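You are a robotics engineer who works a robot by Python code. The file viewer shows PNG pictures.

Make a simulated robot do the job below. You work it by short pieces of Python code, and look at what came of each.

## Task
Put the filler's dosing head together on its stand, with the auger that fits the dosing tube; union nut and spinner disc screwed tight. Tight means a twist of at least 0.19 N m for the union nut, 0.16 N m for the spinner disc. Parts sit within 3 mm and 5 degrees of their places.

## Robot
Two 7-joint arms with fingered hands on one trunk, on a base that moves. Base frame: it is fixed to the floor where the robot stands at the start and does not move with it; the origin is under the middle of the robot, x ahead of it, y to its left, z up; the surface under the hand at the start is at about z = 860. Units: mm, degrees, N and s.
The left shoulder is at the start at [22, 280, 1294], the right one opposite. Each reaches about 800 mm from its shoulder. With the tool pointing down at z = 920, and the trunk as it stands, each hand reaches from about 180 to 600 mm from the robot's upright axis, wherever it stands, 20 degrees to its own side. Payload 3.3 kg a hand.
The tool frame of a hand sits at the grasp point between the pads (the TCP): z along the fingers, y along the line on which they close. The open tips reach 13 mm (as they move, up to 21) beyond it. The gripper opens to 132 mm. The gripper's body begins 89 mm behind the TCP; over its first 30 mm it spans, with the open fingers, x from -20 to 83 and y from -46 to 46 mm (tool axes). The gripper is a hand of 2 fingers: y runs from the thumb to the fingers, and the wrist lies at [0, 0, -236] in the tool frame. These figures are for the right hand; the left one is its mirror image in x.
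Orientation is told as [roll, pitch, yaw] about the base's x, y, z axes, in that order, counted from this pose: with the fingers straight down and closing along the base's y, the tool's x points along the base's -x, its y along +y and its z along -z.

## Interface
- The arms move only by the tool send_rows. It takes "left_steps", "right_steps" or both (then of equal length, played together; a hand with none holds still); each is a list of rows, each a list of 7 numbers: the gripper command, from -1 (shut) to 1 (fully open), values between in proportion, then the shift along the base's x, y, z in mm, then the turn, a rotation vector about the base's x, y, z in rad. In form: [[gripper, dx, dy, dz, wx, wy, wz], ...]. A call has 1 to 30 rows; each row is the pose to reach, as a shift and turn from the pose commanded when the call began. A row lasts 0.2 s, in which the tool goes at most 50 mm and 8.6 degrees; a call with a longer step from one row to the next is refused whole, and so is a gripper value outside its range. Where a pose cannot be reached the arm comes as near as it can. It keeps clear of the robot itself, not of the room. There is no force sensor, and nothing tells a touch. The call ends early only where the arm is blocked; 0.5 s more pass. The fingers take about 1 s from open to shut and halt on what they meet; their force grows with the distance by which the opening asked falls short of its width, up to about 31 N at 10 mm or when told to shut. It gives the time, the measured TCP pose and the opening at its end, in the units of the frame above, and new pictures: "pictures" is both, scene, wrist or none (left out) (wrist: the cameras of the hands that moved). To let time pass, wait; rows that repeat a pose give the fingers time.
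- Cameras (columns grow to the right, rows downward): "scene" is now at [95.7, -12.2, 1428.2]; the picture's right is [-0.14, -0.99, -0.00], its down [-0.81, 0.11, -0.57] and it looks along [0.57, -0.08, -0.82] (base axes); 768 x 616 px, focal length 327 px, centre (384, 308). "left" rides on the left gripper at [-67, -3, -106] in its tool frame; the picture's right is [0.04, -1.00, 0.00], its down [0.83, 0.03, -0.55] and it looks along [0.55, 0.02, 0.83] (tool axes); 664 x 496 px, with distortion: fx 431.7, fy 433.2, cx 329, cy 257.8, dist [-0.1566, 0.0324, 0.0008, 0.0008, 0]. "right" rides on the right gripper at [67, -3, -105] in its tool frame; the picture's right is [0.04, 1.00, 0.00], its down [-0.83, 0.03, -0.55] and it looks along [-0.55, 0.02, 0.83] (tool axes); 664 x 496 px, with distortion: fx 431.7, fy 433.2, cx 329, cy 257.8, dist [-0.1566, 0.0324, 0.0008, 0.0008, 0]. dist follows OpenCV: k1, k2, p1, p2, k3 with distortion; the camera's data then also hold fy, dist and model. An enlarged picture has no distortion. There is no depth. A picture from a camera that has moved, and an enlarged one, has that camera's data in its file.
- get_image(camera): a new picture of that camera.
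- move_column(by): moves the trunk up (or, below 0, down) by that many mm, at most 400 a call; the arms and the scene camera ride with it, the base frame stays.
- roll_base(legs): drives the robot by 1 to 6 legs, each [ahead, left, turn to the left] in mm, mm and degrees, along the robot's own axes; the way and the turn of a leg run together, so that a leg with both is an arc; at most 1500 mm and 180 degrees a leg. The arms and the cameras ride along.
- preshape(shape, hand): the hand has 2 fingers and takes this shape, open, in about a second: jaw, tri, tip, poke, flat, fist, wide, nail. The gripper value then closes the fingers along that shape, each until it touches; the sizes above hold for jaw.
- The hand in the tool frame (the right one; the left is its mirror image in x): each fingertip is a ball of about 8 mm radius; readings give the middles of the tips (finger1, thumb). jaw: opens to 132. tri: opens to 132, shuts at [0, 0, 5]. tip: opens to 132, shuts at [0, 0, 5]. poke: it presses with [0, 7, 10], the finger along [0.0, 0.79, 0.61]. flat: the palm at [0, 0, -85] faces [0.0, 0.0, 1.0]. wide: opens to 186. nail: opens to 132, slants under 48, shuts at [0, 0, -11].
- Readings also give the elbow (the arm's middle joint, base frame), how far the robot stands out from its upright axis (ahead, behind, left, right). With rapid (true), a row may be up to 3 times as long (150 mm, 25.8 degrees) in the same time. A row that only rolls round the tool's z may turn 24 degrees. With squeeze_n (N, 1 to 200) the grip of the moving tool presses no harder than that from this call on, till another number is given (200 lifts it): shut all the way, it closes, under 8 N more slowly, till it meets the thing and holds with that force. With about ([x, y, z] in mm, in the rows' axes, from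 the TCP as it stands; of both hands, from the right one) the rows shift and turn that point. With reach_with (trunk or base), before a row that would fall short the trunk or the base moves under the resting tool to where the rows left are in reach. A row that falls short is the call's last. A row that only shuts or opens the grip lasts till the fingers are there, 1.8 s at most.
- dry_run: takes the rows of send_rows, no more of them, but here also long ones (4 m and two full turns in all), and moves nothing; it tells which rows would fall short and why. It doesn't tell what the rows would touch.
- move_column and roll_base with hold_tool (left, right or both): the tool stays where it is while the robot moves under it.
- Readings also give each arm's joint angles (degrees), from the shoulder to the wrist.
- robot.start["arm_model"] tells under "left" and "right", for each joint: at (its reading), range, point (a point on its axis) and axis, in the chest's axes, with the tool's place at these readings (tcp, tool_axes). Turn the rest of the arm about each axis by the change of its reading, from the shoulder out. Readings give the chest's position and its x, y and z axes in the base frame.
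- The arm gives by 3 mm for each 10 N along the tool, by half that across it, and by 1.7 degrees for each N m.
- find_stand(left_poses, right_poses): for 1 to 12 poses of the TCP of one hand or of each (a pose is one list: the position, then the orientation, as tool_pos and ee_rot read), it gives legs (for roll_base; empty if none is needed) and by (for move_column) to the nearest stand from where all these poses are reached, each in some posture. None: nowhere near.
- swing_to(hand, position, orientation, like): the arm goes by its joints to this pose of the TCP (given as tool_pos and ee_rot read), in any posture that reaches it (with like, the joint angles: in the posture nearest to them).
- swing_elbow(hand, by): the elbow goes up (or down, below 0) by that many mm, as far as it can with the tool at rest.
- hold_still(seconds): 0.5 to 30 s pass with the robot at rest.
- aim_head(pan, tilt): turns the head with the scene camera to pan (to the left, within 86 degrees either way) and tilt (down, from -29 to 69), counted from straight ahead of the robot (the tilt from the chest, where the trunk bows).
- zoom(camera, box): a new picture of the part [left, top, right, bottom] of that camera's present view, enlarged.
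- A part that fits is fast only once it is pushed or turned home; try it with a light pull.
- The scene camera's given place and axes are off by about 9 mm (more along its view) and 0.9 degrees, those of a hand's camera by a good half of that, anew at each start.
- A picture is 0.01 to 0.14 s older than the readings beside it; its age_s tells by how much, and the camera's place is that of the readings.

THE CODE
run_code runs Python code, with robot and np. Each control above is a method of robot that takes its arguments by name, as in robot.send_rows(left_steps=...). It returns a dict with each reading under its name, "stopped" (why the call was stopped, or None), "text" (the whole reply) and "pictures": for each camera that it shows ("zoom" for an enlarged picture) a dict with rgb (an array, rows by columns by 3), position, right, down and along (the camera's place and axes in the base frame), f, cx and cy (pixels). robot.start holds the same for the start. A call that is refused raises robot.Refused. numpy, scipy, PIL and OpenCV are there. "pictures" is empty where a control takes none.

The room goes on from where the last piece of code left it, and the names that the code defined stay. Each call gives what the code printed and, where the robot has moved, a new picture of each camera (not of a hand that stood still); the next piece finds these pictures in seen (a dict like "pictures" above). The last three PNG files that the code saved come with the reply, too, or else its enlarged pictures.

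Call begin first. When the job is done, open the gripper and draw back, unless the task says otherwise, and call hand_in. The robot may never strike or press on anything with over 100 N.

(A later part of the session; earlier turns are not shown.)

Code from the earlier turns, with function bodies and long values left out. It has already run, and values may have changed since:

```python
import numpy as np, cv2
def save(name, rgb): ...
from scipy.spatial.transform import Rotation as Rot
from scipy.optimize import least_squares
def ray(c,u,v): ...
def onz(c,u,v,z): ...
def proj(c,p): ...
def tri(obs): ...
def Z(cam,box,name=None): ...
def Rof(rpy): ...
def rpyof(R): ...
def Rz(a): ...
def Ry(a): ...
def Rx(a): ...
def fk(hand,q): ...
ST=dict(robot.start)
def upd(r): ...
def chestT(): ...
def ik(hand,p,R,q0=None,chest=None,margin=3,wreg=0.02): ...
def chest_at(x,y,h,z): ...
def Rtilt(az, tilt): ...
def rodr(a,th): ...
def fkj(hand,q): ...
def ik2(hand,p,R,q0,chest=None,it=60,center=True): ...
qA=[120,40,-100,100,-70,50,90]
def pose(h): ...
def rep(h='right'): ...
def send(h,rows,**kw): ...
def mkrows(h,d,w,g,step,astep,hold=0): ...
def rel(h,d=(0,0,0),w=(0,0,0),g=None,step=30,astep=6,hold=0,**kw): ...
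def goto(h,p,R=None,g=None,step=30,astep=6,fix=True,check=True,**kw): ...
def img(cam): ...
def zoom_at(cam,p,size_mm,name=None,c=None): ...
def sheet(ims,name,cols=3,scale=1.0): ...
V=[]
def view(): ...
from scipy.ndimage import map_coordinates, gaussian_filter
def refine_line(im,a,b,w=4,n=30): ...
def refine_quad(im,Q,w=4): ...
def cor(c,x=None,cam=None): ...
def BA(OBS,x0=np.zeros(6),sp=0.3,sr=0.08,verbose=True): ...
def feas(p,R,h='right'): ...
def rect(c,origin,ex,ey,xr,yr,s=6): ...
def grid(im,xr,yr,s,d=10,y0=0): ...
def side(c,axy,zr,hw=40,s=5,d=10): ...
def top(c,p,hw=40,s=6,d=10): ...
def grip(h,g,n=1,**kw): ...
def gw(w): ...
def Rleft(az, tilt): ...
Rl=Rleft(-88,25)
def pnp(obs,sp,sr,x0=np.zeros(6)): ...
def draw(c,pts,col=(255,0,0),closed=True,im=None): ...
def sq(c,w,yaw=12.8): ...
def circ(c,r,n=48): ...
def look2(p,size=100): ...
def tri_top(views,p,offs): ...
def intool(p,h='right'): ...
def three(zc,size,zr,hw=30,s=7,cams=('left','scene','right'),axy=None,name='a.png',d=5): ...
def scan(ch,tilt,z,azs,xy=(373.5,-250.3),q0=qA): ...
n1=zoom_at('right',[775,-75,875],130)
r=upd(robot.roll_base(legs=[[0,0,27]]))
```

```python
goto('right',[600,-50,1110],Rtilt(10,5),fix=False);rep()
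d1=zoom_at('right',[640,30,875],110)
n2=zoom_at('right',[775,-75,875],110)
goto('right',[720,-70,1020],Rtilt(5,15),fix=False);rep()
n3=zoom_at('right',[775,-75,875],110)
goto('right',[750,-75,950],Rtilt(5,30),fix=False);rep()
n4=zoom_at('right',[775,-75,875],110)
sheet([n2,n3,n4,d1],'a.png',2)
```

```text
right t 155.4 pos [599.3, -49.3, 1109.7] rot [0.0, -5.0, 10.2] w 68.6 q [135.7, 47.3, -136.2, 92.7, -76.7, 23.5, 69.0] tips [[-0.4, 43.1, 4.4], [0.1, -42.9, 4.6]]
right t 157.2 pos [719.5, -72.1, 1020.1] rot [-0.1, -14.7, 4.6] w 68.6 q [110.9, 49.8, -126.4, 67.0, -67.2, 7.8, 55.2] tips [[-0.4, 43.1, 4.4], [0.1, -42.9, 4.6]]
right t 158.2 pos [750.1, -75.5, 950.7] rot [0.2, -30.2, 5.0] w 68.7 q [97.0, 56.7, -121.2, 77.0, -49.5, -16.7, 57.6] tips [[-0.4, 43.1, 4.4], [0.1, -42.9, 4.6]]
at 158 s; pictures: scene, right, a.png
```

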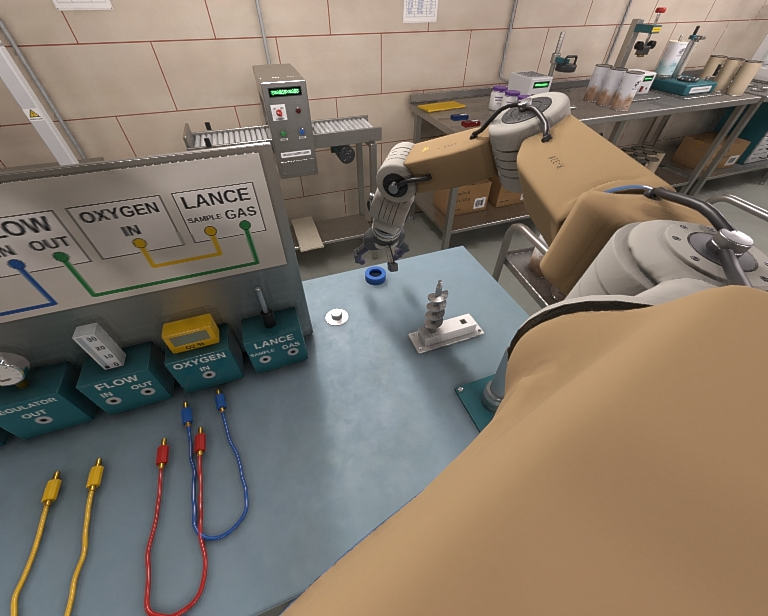

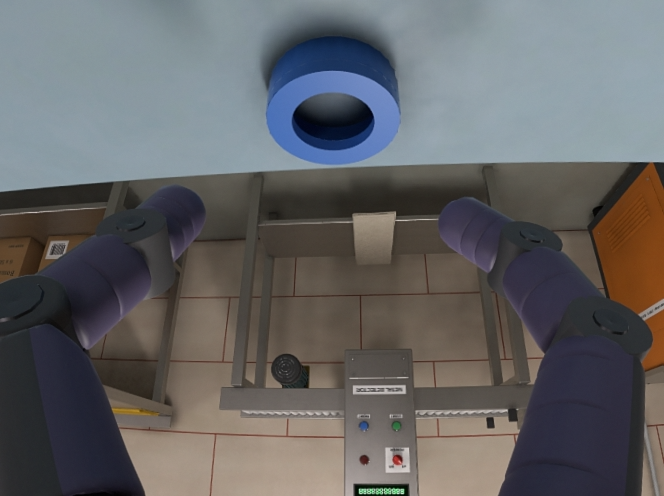

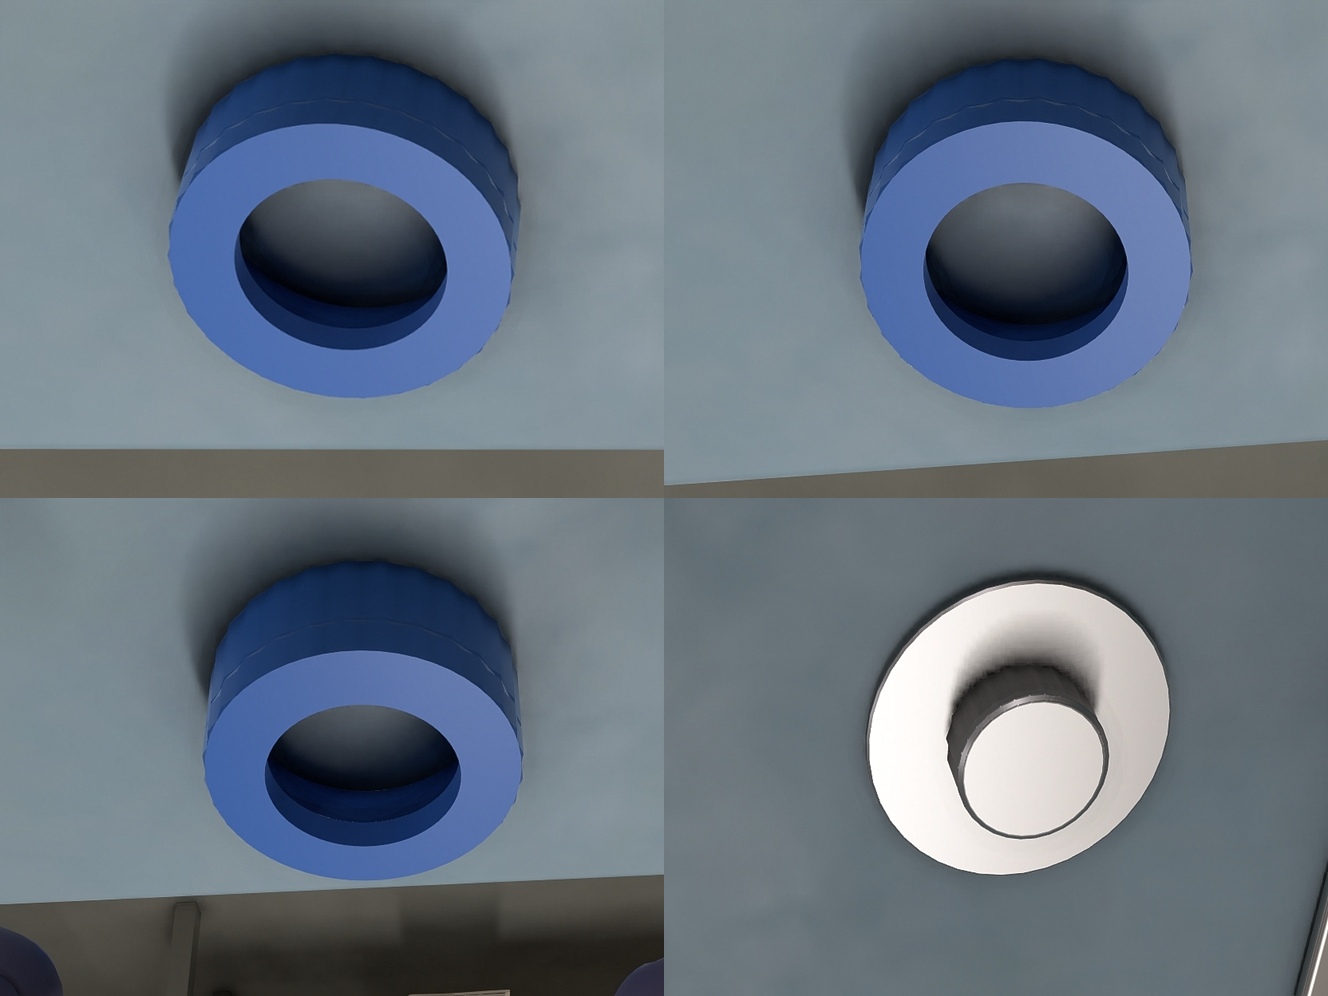

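```python
def basis(n):
    n=np.array(n,float)/np.linalg.norm(n);a=np.cross([0,1,0],n);a/=np.linalg.norm(a);return a,np.cross(n,a),n
def c3(c,r,n=(0,0,1),th=None):
    a,b,n=basis(n);th=np.linspace(0,2*np.pi,72,endpoint=False) if th is None else th
    return np.array(c)+r*(np.cos(th)[:,None]*a+np.sin(th)[:,None]*b)
def edges(cam,c,r,n,w,th=None,thr=6):
    cc=cor(cam);th=np.linspace(0,2*np.pi,90,endpoint=False) if th is None else th
    uv=proj(cc,c3(c,r,n,th));t=proj(cc,c3(c,r,n,th+.01))-uv;t/=np.linalg.norm(t,axis=1)[:,None];nn=np.c_[-t[:,1],t[:,0]]
    im=cv2.GaussianBlur(cam['rgb'].astype(np.float32),(0,0),0.9);s=np.arange(-w,w+.01,.5);H,W=im.shape[:2];out=[]
    for p,d in zip(uv,nn):
        q=p+s[:,None]*d
        if q.min()<1 or q[:,0].max()>W-2 or q[:,1].max()>H-2: continue
        pr=np.array([map_coordinates(im[...,k],[q[:,1],q[:,0]],order=1) for k in range(3)])
        g=np.linalg.norm(np.gradient(pr,axis=1),axis=0)*2;k=g.argmax()
        if g[k]<thr or k in(0,len(s)-1):continue
        ww=g*(np.abs(s-s[k])<=1.5);out.append(p+d*(ww@s/ww.sum()))
    return np.array(out)
def hit(cc,uvs,c,n):
    D=np.array([ray(cc,*u)[1] for u in uvs]);o=np.array(cc['position']);return o+D*(((c-o)@n)/(D@n))[:,None]
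def circ_on_plane(cam,c,r,n=(0,0,1),ws=(14,6,3),th=None,fixr=False):
    """centre and radius of the circle on the given plane, from one view"""
    c=np.array(c,float);a,b,n=basis(n);cc=cor(cam)
    for w in ws:
        e=edges(cam,c,r,n,w,th);Q=hit(cc,e,c,n)-c;xy=np.c_[Q@a,Q@b]
        f=lambda x:np.linalg.norm(xy-x[:2],axis=1)-(r if fixr else x[2])
        s=least_squares(f,[0,0,r],loss='cauchy',f_scale=.15);c=c+a*s.x[0]+b*s.x[1];r=r if fixr else s.x[2]
    return c,r,float(np.median(np.abs(s.fun))),len(e)
obs=[]
for c,uv in zip((n1,n2,n3,n4),[(318,249),(341,264),(362,271),(363,279)]):
    p0=onz(cor(c),*uv,885);cc,r,e,k=circ_on_plane(c,p0,17.5);print(cc,round(r,2),round(e,2),k, circ_on_plane(c,cc,28.5)[:3])
    obs.append((cor(c),*proj(cor(c),cc)[0]))
NT,res=tri(obs);print(NT,res)
sheet([side(c,NT,(830,910),40,6,5)[0] for c in (n1,n4)],'a.png',2)
```

```text
[778.06 -70.43 885.  ] 17.57 0.01 90 (array([778.04, -70.44, 885.  ]), np.float64(28.21066949839561), 0.01450110445776609)
[779.27 -67.24 885.  ] 17.59 0.02 90 (array([779.28, -67.25, 885.  ]), np.float64(28.22882395006564), 0.039868258618680485)
[779.85 -66.53 885.  ] 17.51 0.01 90 (array([779.87, -66.54, 885.  ]), np.float64(28.09305909446727), 0.016639628006243967)
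[777.85 -67.38 885.  ] 17.16 0.02 90 (array([777.84, -67.38, 885.  ]), np.float64(27.543280860660648), 0.029699783884879594)
[784.21 -66.94 879.  ] [1.08, 0.46, 0.86, 0.41]
at 158 s; pictures: a.png
```

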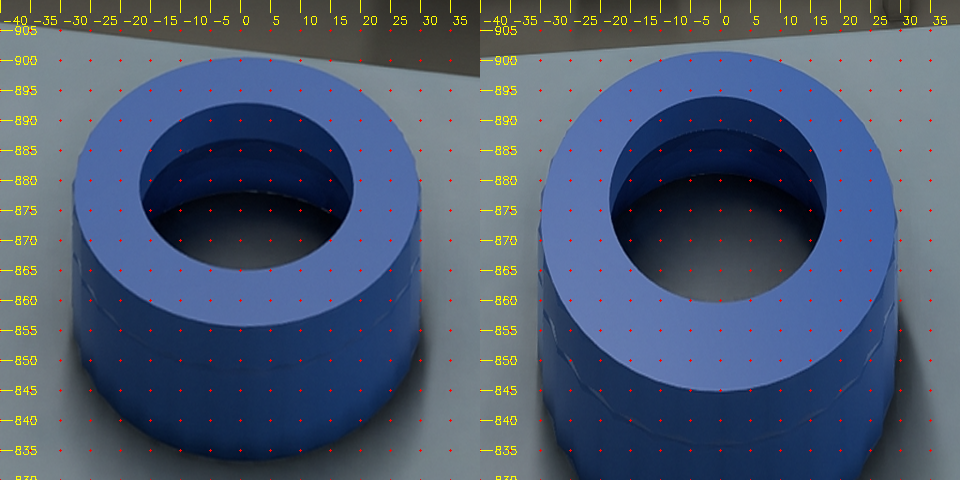

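```python
TILT=35
NC=np.array([783.2,-67.0,871.5])
Rg=Rtilt(5,TILT)
grip('right',gw(90))
goto('right',NC-Rg[:,2]*5+[-10,0,35],Rg,step=15,fix=False);rep()
n5=zoom_at('right',NC,110)
print(circ_on_plane(n5,[783,-67,880],17.85))
save('a.png',n5['rgb'])
```

```text
right t 160.5 pos [769.7, -66.7, 910.0] rot [-0.4, -35.1, 5.3] w 88.6 q [90.1, 51.7, -125.2, 70.6, -38.3, -19.6, 57.9] tips [[-0.9, 53.0, 5.0], [0.0, -53.1, 4.3]]
(array([785.51, -67.24, 880.  ]), np.float64(18.134842429488266), 0.01893944036423001, 90)
at 161 s; pictures: scene, right, a.png
```

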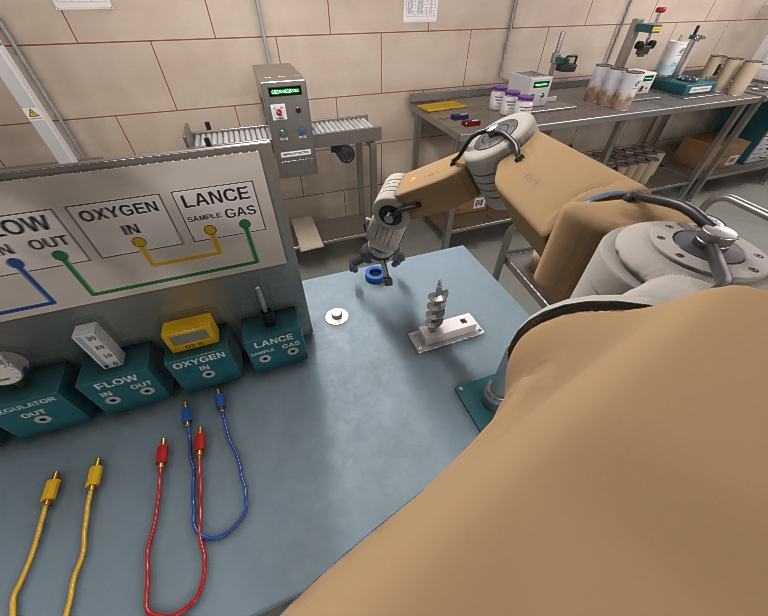

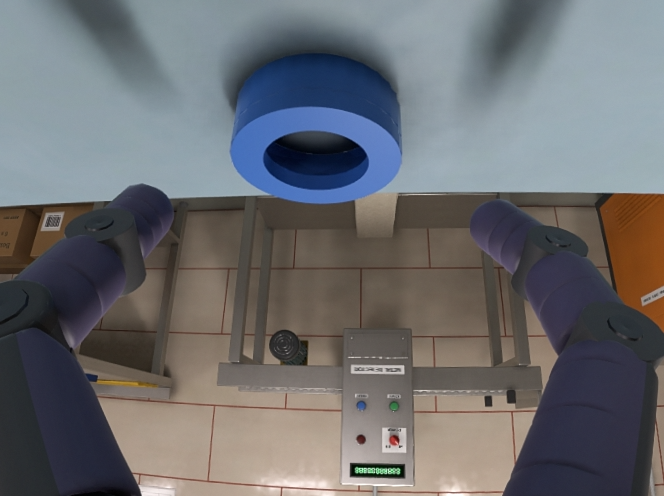

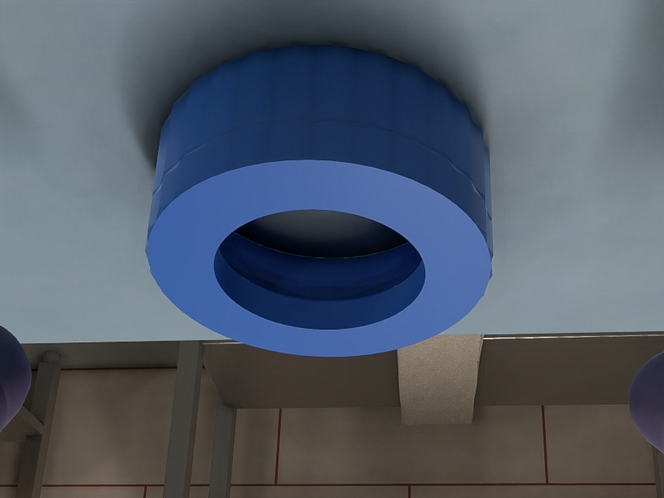

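```python
def fit3d(cam,c,n,rings,ws=(14,6,3),fitn=True):
    """rings: (radius, offset along the normal, angles or None)"""
    c=np.array(c,float);n=np.array(n,float);cc=cor(cam);o=np.array(cc['position'])
    for w in ws:
        E=[edges(cam,c+n*dz,r,n,w,th) for r,dz,th in rings]
        D=[np.array([ray(cc,*u)[1] for u in e]) for e in E];a,b,_=basis(n)
        def f(x):
            nn=n+(a*x[3]+b*x[4] if fitn else 0);nn/=np.linalg.norm(nn);out=[]
            for (r,dz,th),d in zip(rings,D):
                if len(d)==0: continue
                ck=x[:3]+nn*dz;Q=o+d*(((ck-o)@nn)/(d@nn))[:,None];out.append(np.linalg.norm(Q-ck,axis=1)-r)
            return np.r_[np.concatenate(out),x[3:]*.1]
        s=least_squares(f,np.r_[c,0,0],loss='cauchy',f_scale=.15,x_scale=[1,1,1,.02,.02]);c=s.x[:3]
        if fitn: n=n+a*s.x[3]+b*s.x[4];n/=np.linalg.norm(n)
    return c,n,float(np.median(np.abs(s.fun)))
# camera-consistent tool pose (from the picture's own data)
c0=robot.start['pictures']['right'];M0=np.array([c0['right'],c0['down'],c0['along']]).T
def mount():
    Ts=[];Rs=[]
    for v in V:
        c=v['full'];p,R=c['tcp'];Ts.append(R.T@(c['position']-p));Rs.append(R.T@np.array([c['right'],c['down'],c['along']]).T)
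    return np.mean(Ts,0),np.std(Ts,0),Rot.from_matrix(np.array(Rs)).mean().as_matrix()
MT,sdv,MR=mount();print(MT,sdv,MR.T)
def tool_of(c):
    R=np.array([c['right'],c['down'],c['along']]).T@MR.T;return np.array(c['position'])-R@MT,R
NR=[(17.85,0,None),(28.66,0,None)]
c,n,e=fit3d(n5,[785.5,-67.2,880],[0,0,1],NR);print(c,n,e,tool_of(n5)[0],pose('right')[0])
NC=np.array([c[0],c[1],c[2]-9])
tp,_=tool_of(n5)
rel('right',NC-Rg[:,2]*5-tp+[0,0,3],step=8);rep()
n6=zoom_at('right',NC,110)
c,n,e=fit3d(n6,c,[0,0,1],NR);tp,tR=tool_of(n6);print(c,n,e,'nut top - tips mid',c-(tp+tR[:,2]*5))
save('a.png',draw(n6,c3(c,28.66,n),im=draw(n6,c3(c,17.85,n))))
```

```text
[  65.65   -2.18 -105.98] [1.02 1.21 0.7 ] [[ 0.04  1.   -0.  ]
 [-0.83  0.03 -0.55]
 [-0.55  0.02  0.83]]
[783.58 -67.4  881.27] [-0. -0.  1.] 0.01106034893275698 [770.   -65.79 910.55] [769.7 -66.7 910. ]
right t 162.1 pos [780.3, -68.0, 878.7] rot [-0.4, -35.1, 5.3] w 88.6 q [83.7, 48.3, -124.9, 61.7, -32.8, -16.2, 56.1] tips [[-0.9, 53.0, 5.0], [0.0, -53.1, 4.3]]
[783.19 -66.71 880.81] [ 0. -0.  1.] 0.010688308972152782 nut top - tips mid [-0.28  0.8   6.56]
at 162 s; pictures: scene, right, a.png
```

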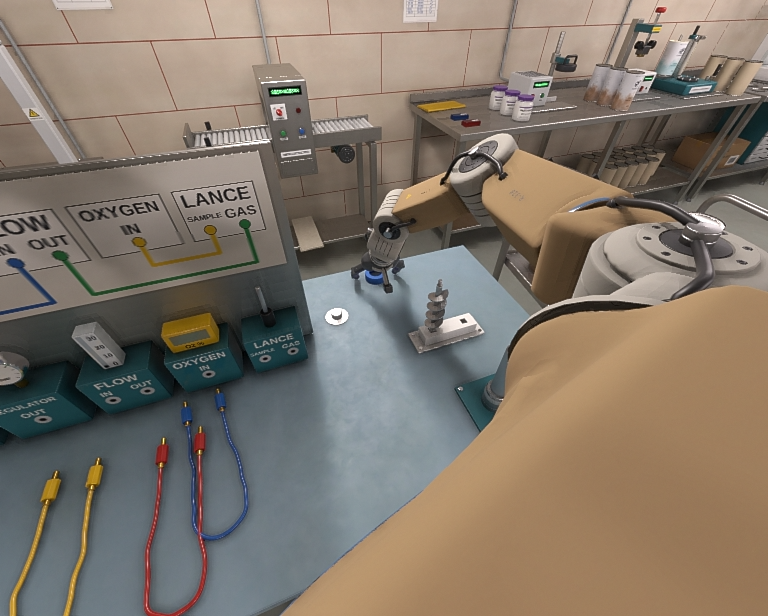

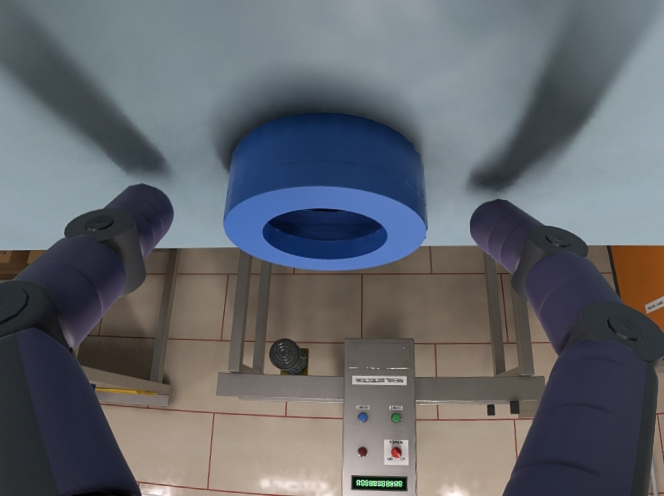

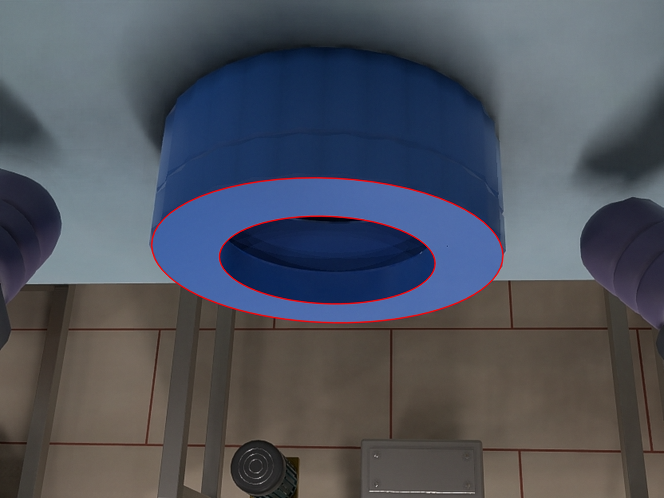

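```python
rel('right',[-0.3,0.5,-2.8],step=2)
grip('right',gw(68),2)
grip('right',-1,3,squeeze_n=7)
grip('right',-1,3,squeeze_n=22);rep()
def nut_in_hand(c,n=(0,0,1),name='a.png',ws=(20,8,3)):
    z=zoom_at('right',np.array(c)-[0,0,8],110)
    c,n,e=fit3d(z,c,n,NR,ws);tp,tR=tool_of(z)
    if name: save(name,draw(z,c3(c,28.66,n),im=draw(z,c3(c,17.85,n))))
    print('nut',c,'tilt',np.degrees(n[:2]),'err',round(e,3),'in tool',tR.T@(c-tp),tR.T@n)
    return c,n,tR.T@(c-tp),tR.T@n
c,n,ct,nt=nut_in_hand(c)
rel('right',[0,0,25],step=5);rep()
c,n,ct,nt=nut_in_hand(c+[0,0,25],name='b.png')
```

```text
right t 166.7 pos [779.8, -67.7, 876.5] rot [-0.4, -35.1, 5.3] w 51.8 q [83.2, 48.0, -124.8, 61.3, -32.6, -16.2, 56.2] tips [[-0.2, 34.0, 4.8], [0.2, -34.1, 4.2]]
nut [782.06 -66.06 880.76] tilt [0.11 0.19] err 0.01 in tool [-4.78  0.64 -3.18] [-0.58 -0.   -0.82]
right t 168.1 pos [779.1, -67.9, 902.1] rot [-0.4, -35.1, 5.3] w 51.6 q [87.4, 50.5, -123.9, 65.7, -36.5, -17.5, 55.7] tips [[-0.2, 34.0, 4.8], [0.2, -34.1, 4.2]]
nut [782.2  -67.43 907.33] tilt [0.07 0.13] err 0.01 in tool [-4.76  0.63 -3.15] [-0.58 -0.   -0.82]
at 168 s; pictures: scene, right, a.png, b.png
```

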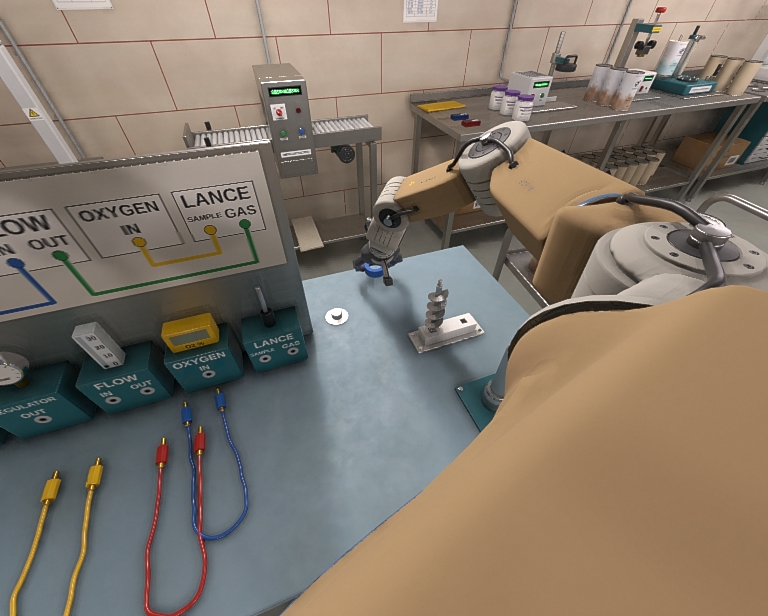

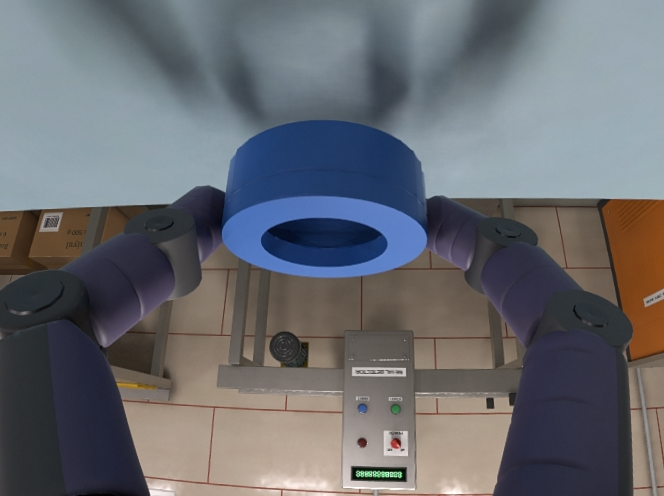

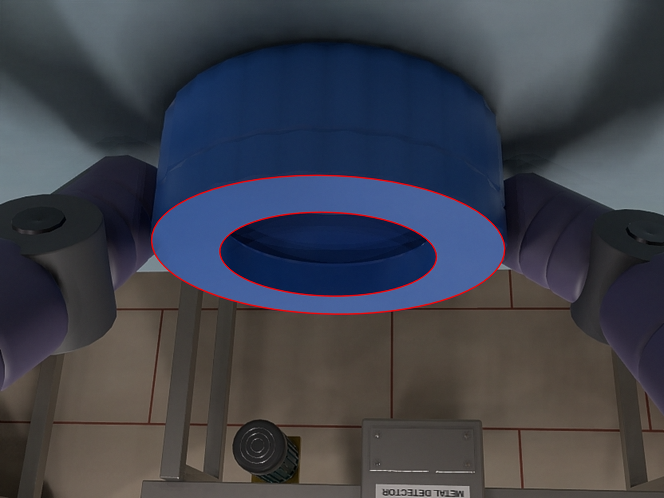

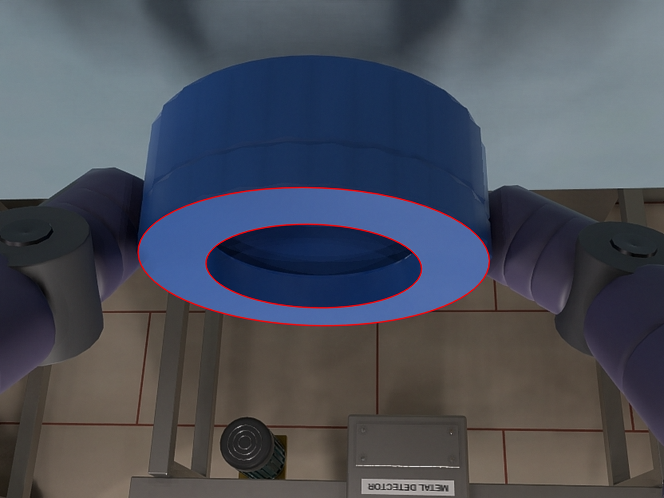

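```python
NUT_T=(ct.copy(),nt.copy())
goto('right',[760,-60,1020],Rtilt(10,TILT),step=20,fix=False)
goto('right',[680,-40,1130],Rtilt(40,TILT),step=20,fix=False);rep()
goto('right',[520,0,1130],Rtilt(90,TILT),step=20,fix=False);rep()
r=upd(robot.roll_base(legs=[[0,0,-42.4],[-30,0,0]]));print(r['stopped'],ST['robot x, y, heading'],ST['chest position']);rep();rep('left')
upd(robot.aim_head(pan=-35,tilt=48));
```

```text
right t 171.6 pos [680.7, -40.6, 1130.2] rot [-0.2, -35.2, 40.0] w 51.6 q [124.8, 73.7, -111.4, 102.8, -69.0, -6.2, 29.8] tips [[-0.2, 34.0, 4.8], [0.2, -34.1, 4.2]]
right t 173.7 pos [520.6, 0.6, 1131.2] rot [0.0, -34.7, 90.3] w 51.6 q [128.3, 80.4, -109.9, 119.9, -66.6, 17.6, -1.4] tips [[-0.2, 34.0, 4.8], [0.2, -34.1, 4.2]]
None [-31.0, 0.1, 0.1] [-25.3, -1.7, 1296.0]
right t 177.2 pos [356.2, -349.3, 1130.4] rot [0.2, -34.7, 48.0] w 51.3 q [128.1, 80.3, -110.0, 119.7, -66.4, 17.7, -1.3] tips [[-0.2, 34.0, 4.8], [0.3, -33.5, 4.2]]
left t 177.2 pos [267.9, 220.0, 1180.2] rot [0.2, 0.4, 44.9] w 132.1 q [143.7, 31.9, -111.8, 124.1, -71.1, 41.5, -44.4] tips [[0.0, 74.1, 4.6], [0.3, -75.1, 4.6]]
at 178 s; pictures: scene, right, left
```

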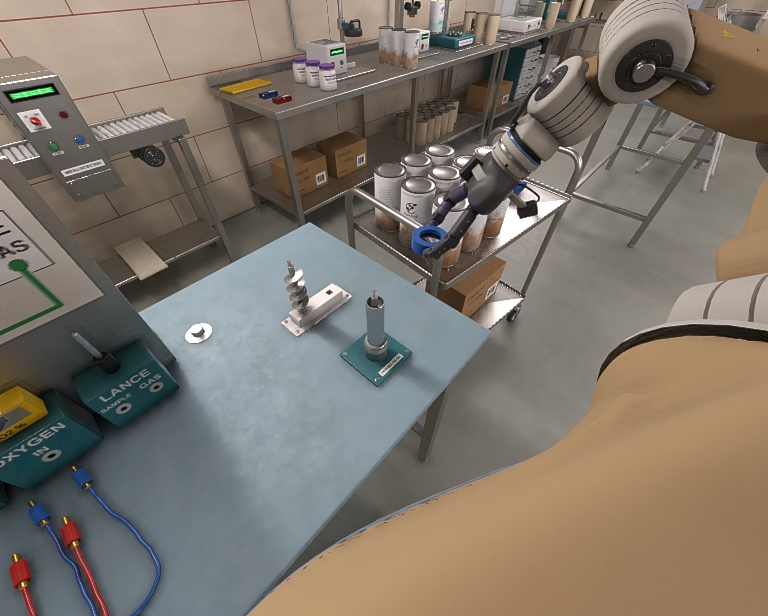

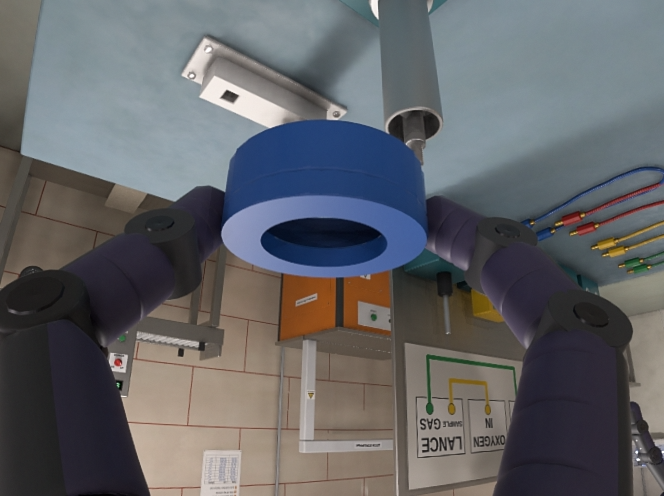

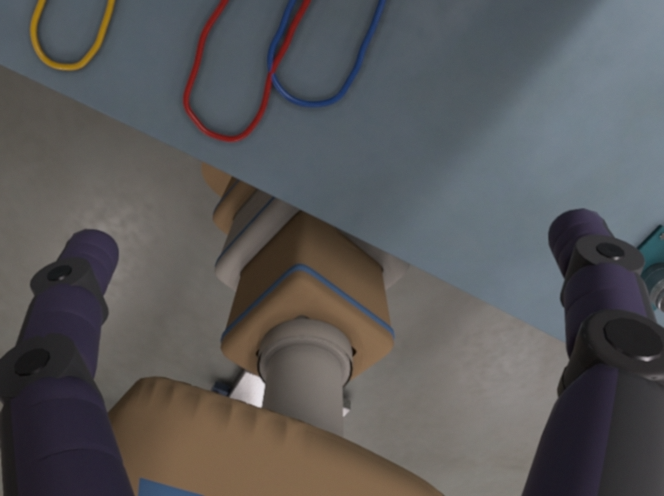

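```python
AXS=np.array([373.5,-250.4])
def nut_to(top,az,**kw):
    R=Rtilt(az,TILT);return goto('right',np.array(top)-R@NUT_T[0],R,**kw)
nut_to([AXS[0],AXS[1],1090],60,step=15,fix=False);rep()
goto('left',[330,60,1170],Rleft(-88,10),fix=False)
goto('left',[345,-35,1030],Rl,fix=False);rep('left')
cs=three(1040,200,(980,1110),hw=40,s=6,axy=AXS)
```

```text
right t 180.9 pos [374.3, -253.0, 1084.0] rot [0.3, -34.9, 59.5] w 51.4 q [114.3, 65.6, -110.6, 120.0, -50.8, 11.3, -0.4] tips [[-0.2, 34.0, 4.8], [0.3, -33.5, 4.2]]
left t 185.5 pos [344.3, -36.8, 1031.4] rot [-0.4, 25.2, 91.6] w 132.1 q [104.3, 6.6, -106.8, 95.5, -47.9, 10.4, 5.5] tips [[0.0, 74.1, 4.6], [0.3, -75.1, 4.6]]
[array([-1.  , -0.09]), array([-0.54, -0.84]), array([ 0.88, -0.48])]
at 186 s; pictures: scene, right, left, a.png
```

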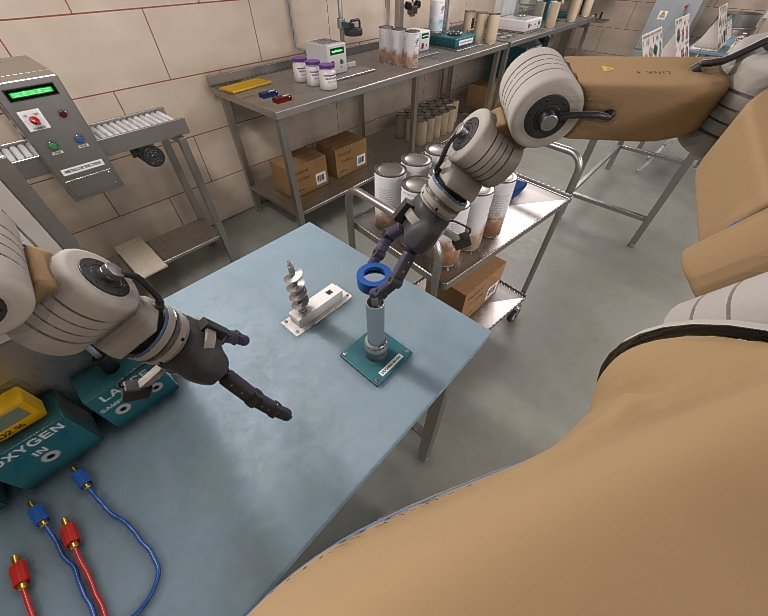

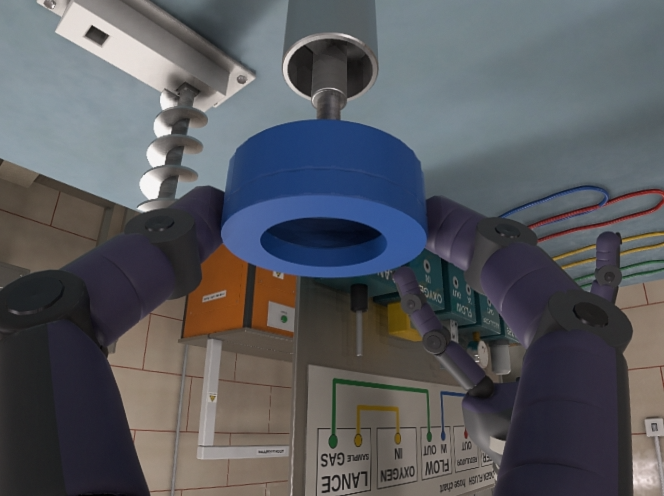

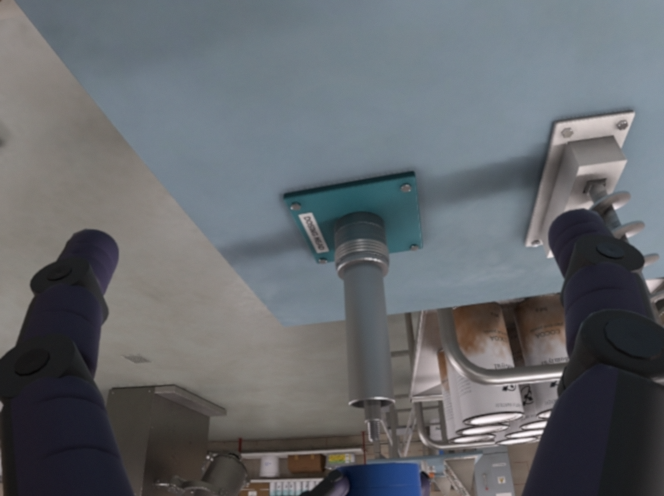

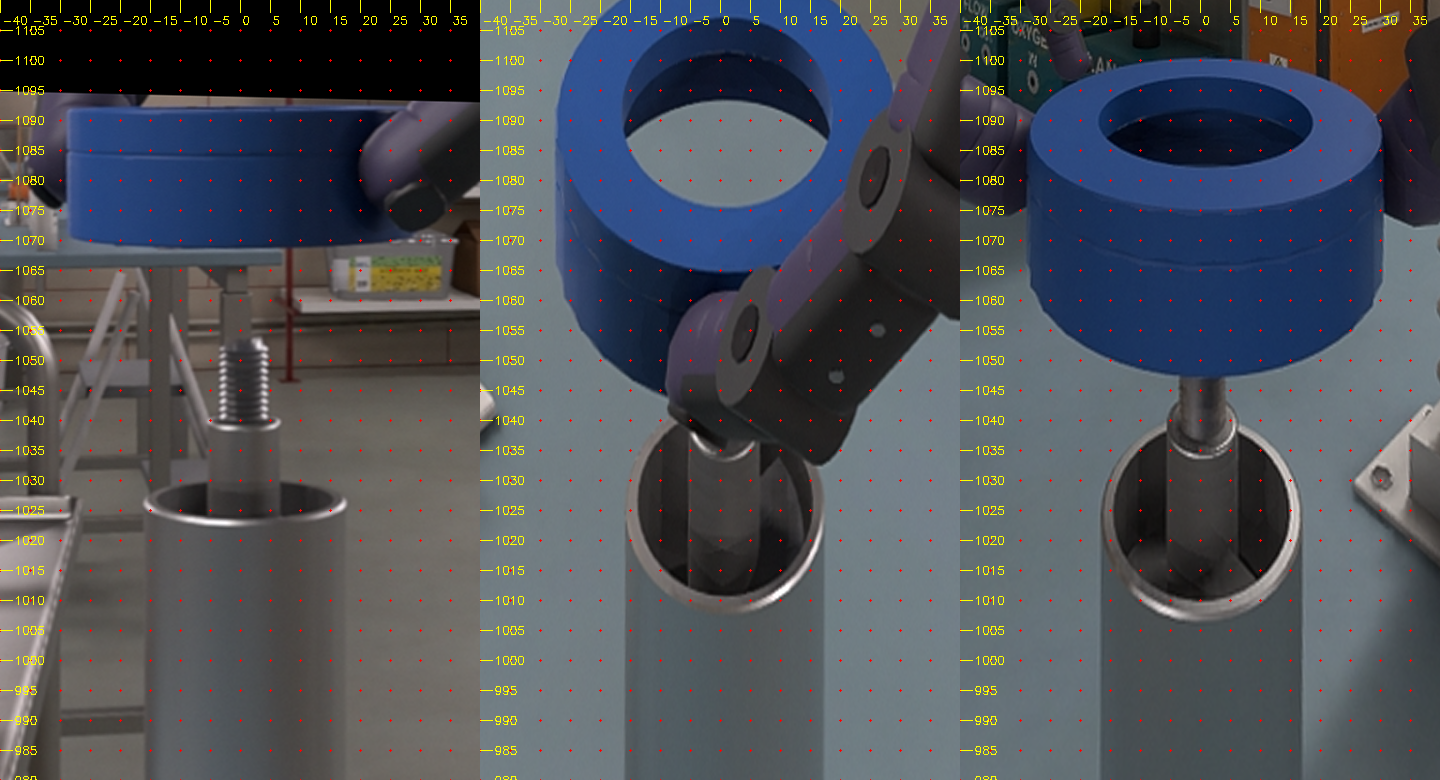

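```python
rel('right',[-0.6,0.6,-48],step=8);rep()
cs=three(1020,160,(975,1075),hw=36,s=7,axy=AXS)
```

```text
right t 187.5 pos [370.9, -251.9, 1035.9] rot [0.2, -34.9, 59.5] w 51.4 q [108.7, 65.1, -116.3, 119.5, -43.1, 5.5, -4.6] tips [[-0.2, 34.0, 4.8], [0.3, -33.5, 4.2]]
[array([-1.  , -0.09]), array([-0.54, -0.84]), array([ 0.87, -0.48])]
at 187 s; pictures: scene, right, a.png
```

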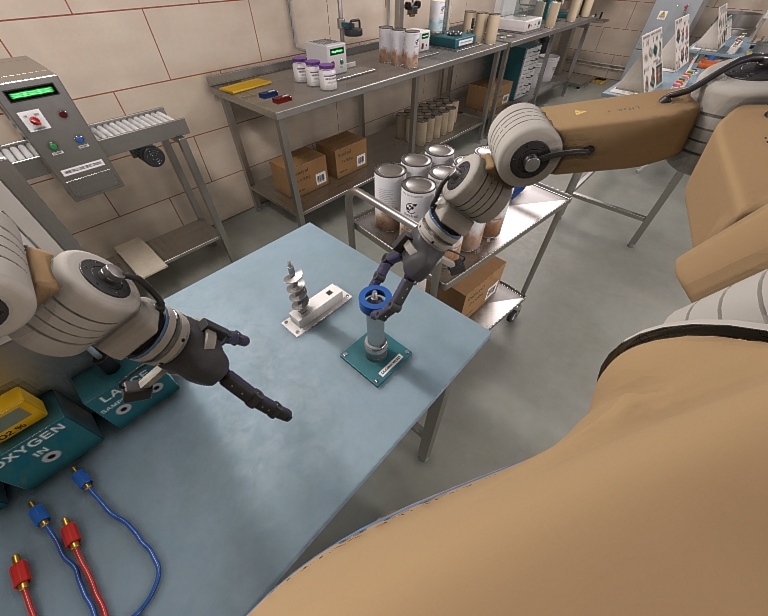

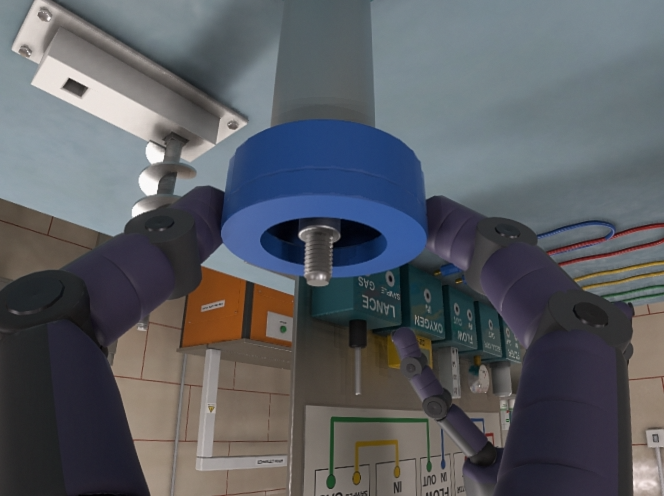

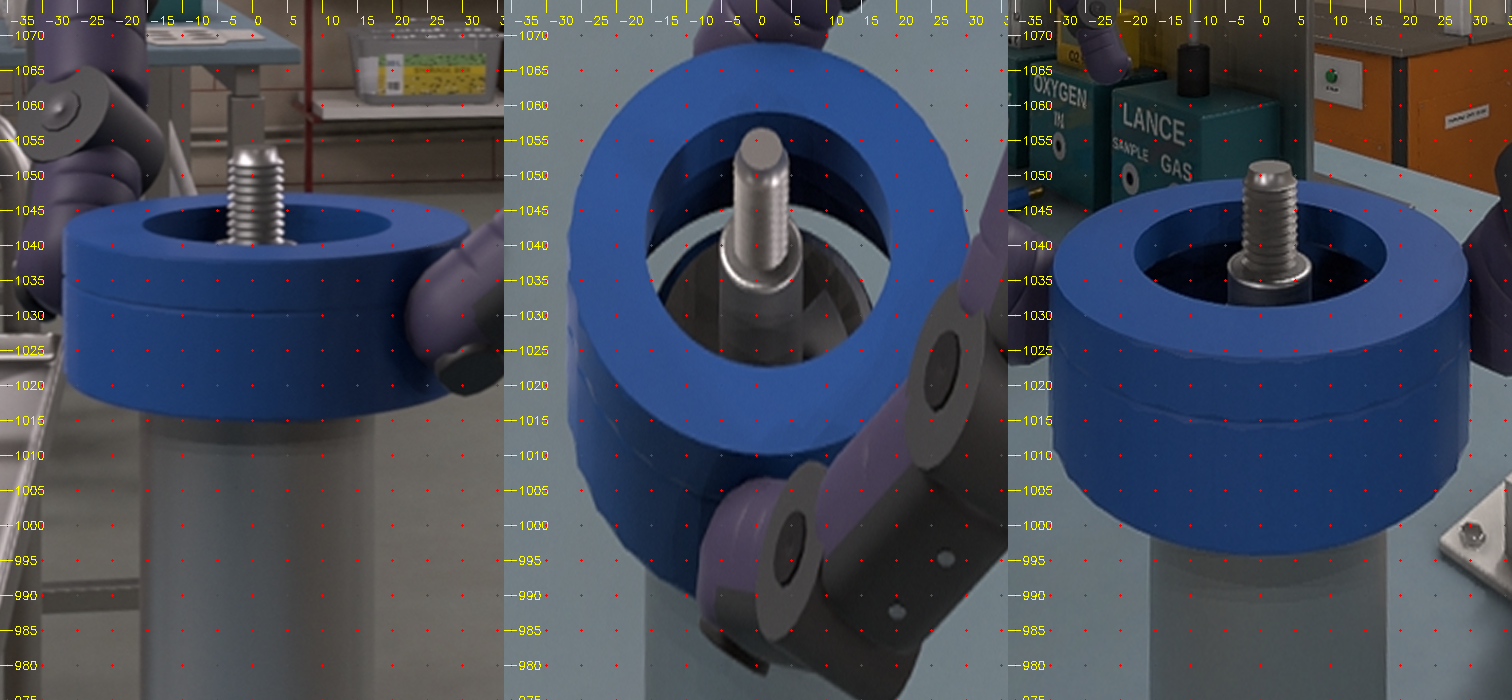

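```python
def nut_pred():
    a,R=pose('right');return a+R@NUT_T[0],R@NUT_T[1]
rel('right',[1.4,0.2,-5],step=2);rep()
cs=three(1020,160,(975,1075),hw=36,s=7,axy=AXS,name='b.png')
```

```text
right t 189.0 pos [373.1, -252.1, 1032.0] rot [0.1, -34.8, 59.5] w 51.4 q [107.9, 64.8, -116.4, 119.1, -42.5, 5.1, -5.1] tips [[-0.2, 34.0, 4.8], [0.3, -33.5, 4.2]]
[array([-1.  , -0.09]), array([-0.54, -0.84]), array([ 0.88, -0.47])]
at 189 s; pictures: scene, right, b.png
```

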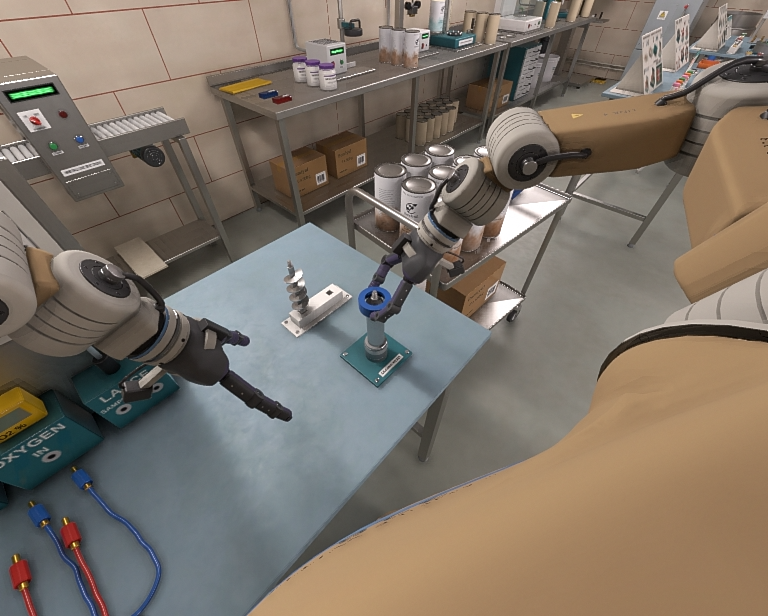

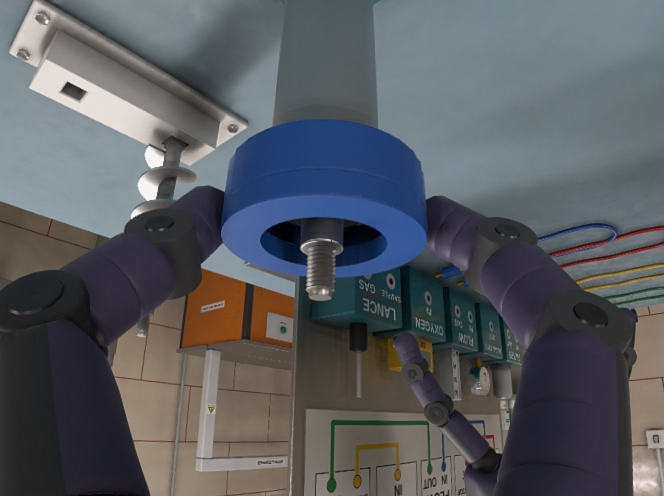

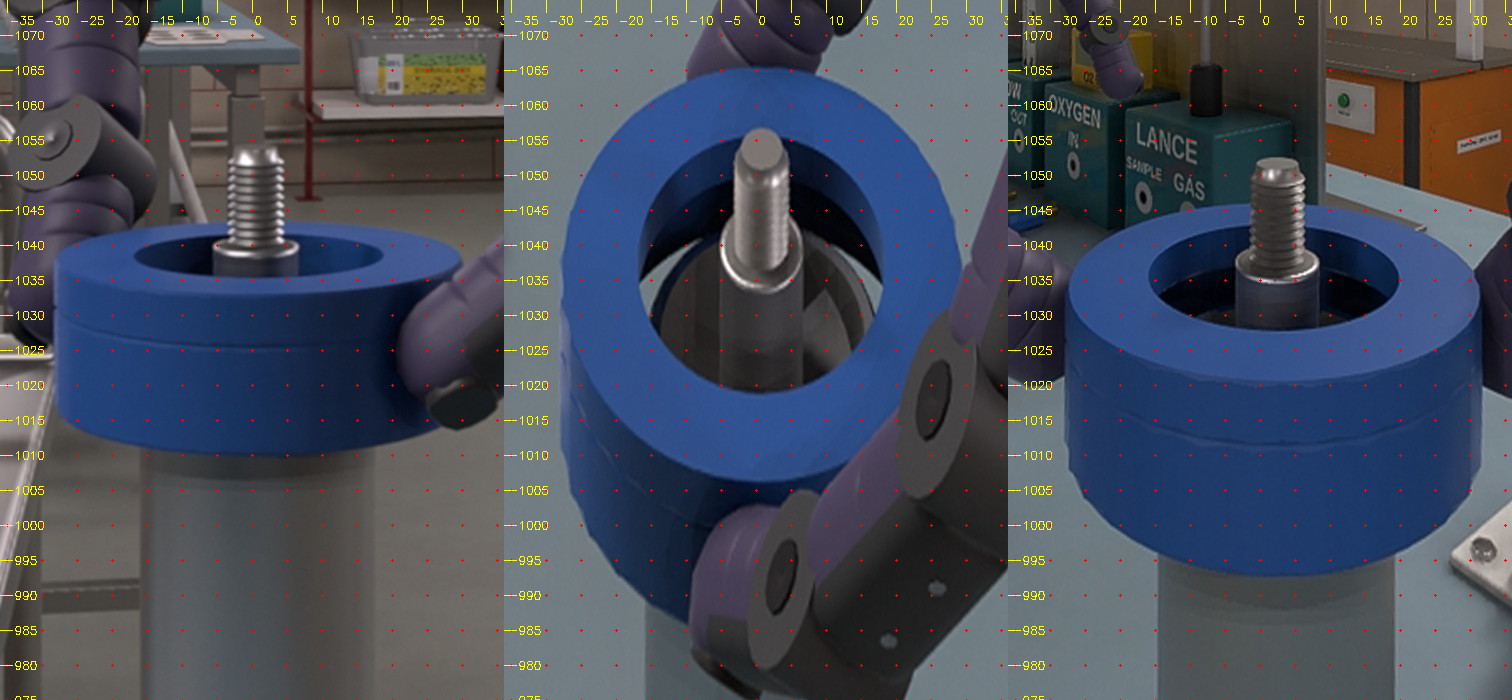

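```python
rel('right',[0.2,-0.1,-22],step=2);rep()
NR=[(28.66,0,None),(17.85,0,None)]
c,n,ct,nt=nut_in_hand(*nut_pred(),name='a.png',ws=(14,6,3))
cs=three(1005,160,(960,1060),hw=36,s=7,axy=AXS,name='b.png')
```

```text
right t 191.8 pos [372.9, -251.6, 1009.3] rot [0.1, -34.8, 59.5] w 51.4 q [103.9, 64.2, -117.2, 117.6, -39.4, 3.1, -7.6] tips [[-0.2, 34.0, 4.8], [-0.1, -34.1, 4.3]]
nut [ 375.18 -249.44 1014.08] tilt [ 0.32 -0.06] err 0.019 in tool [-4.52  0.45 -3.35] [-0.57 -0.   -0.82]
[array([-1.  , -0.09]), array([-0.54, -0.84]), array([ 0.88, -0.48])]
at 192 s; pictures: scene, right, a.png, b.png
```

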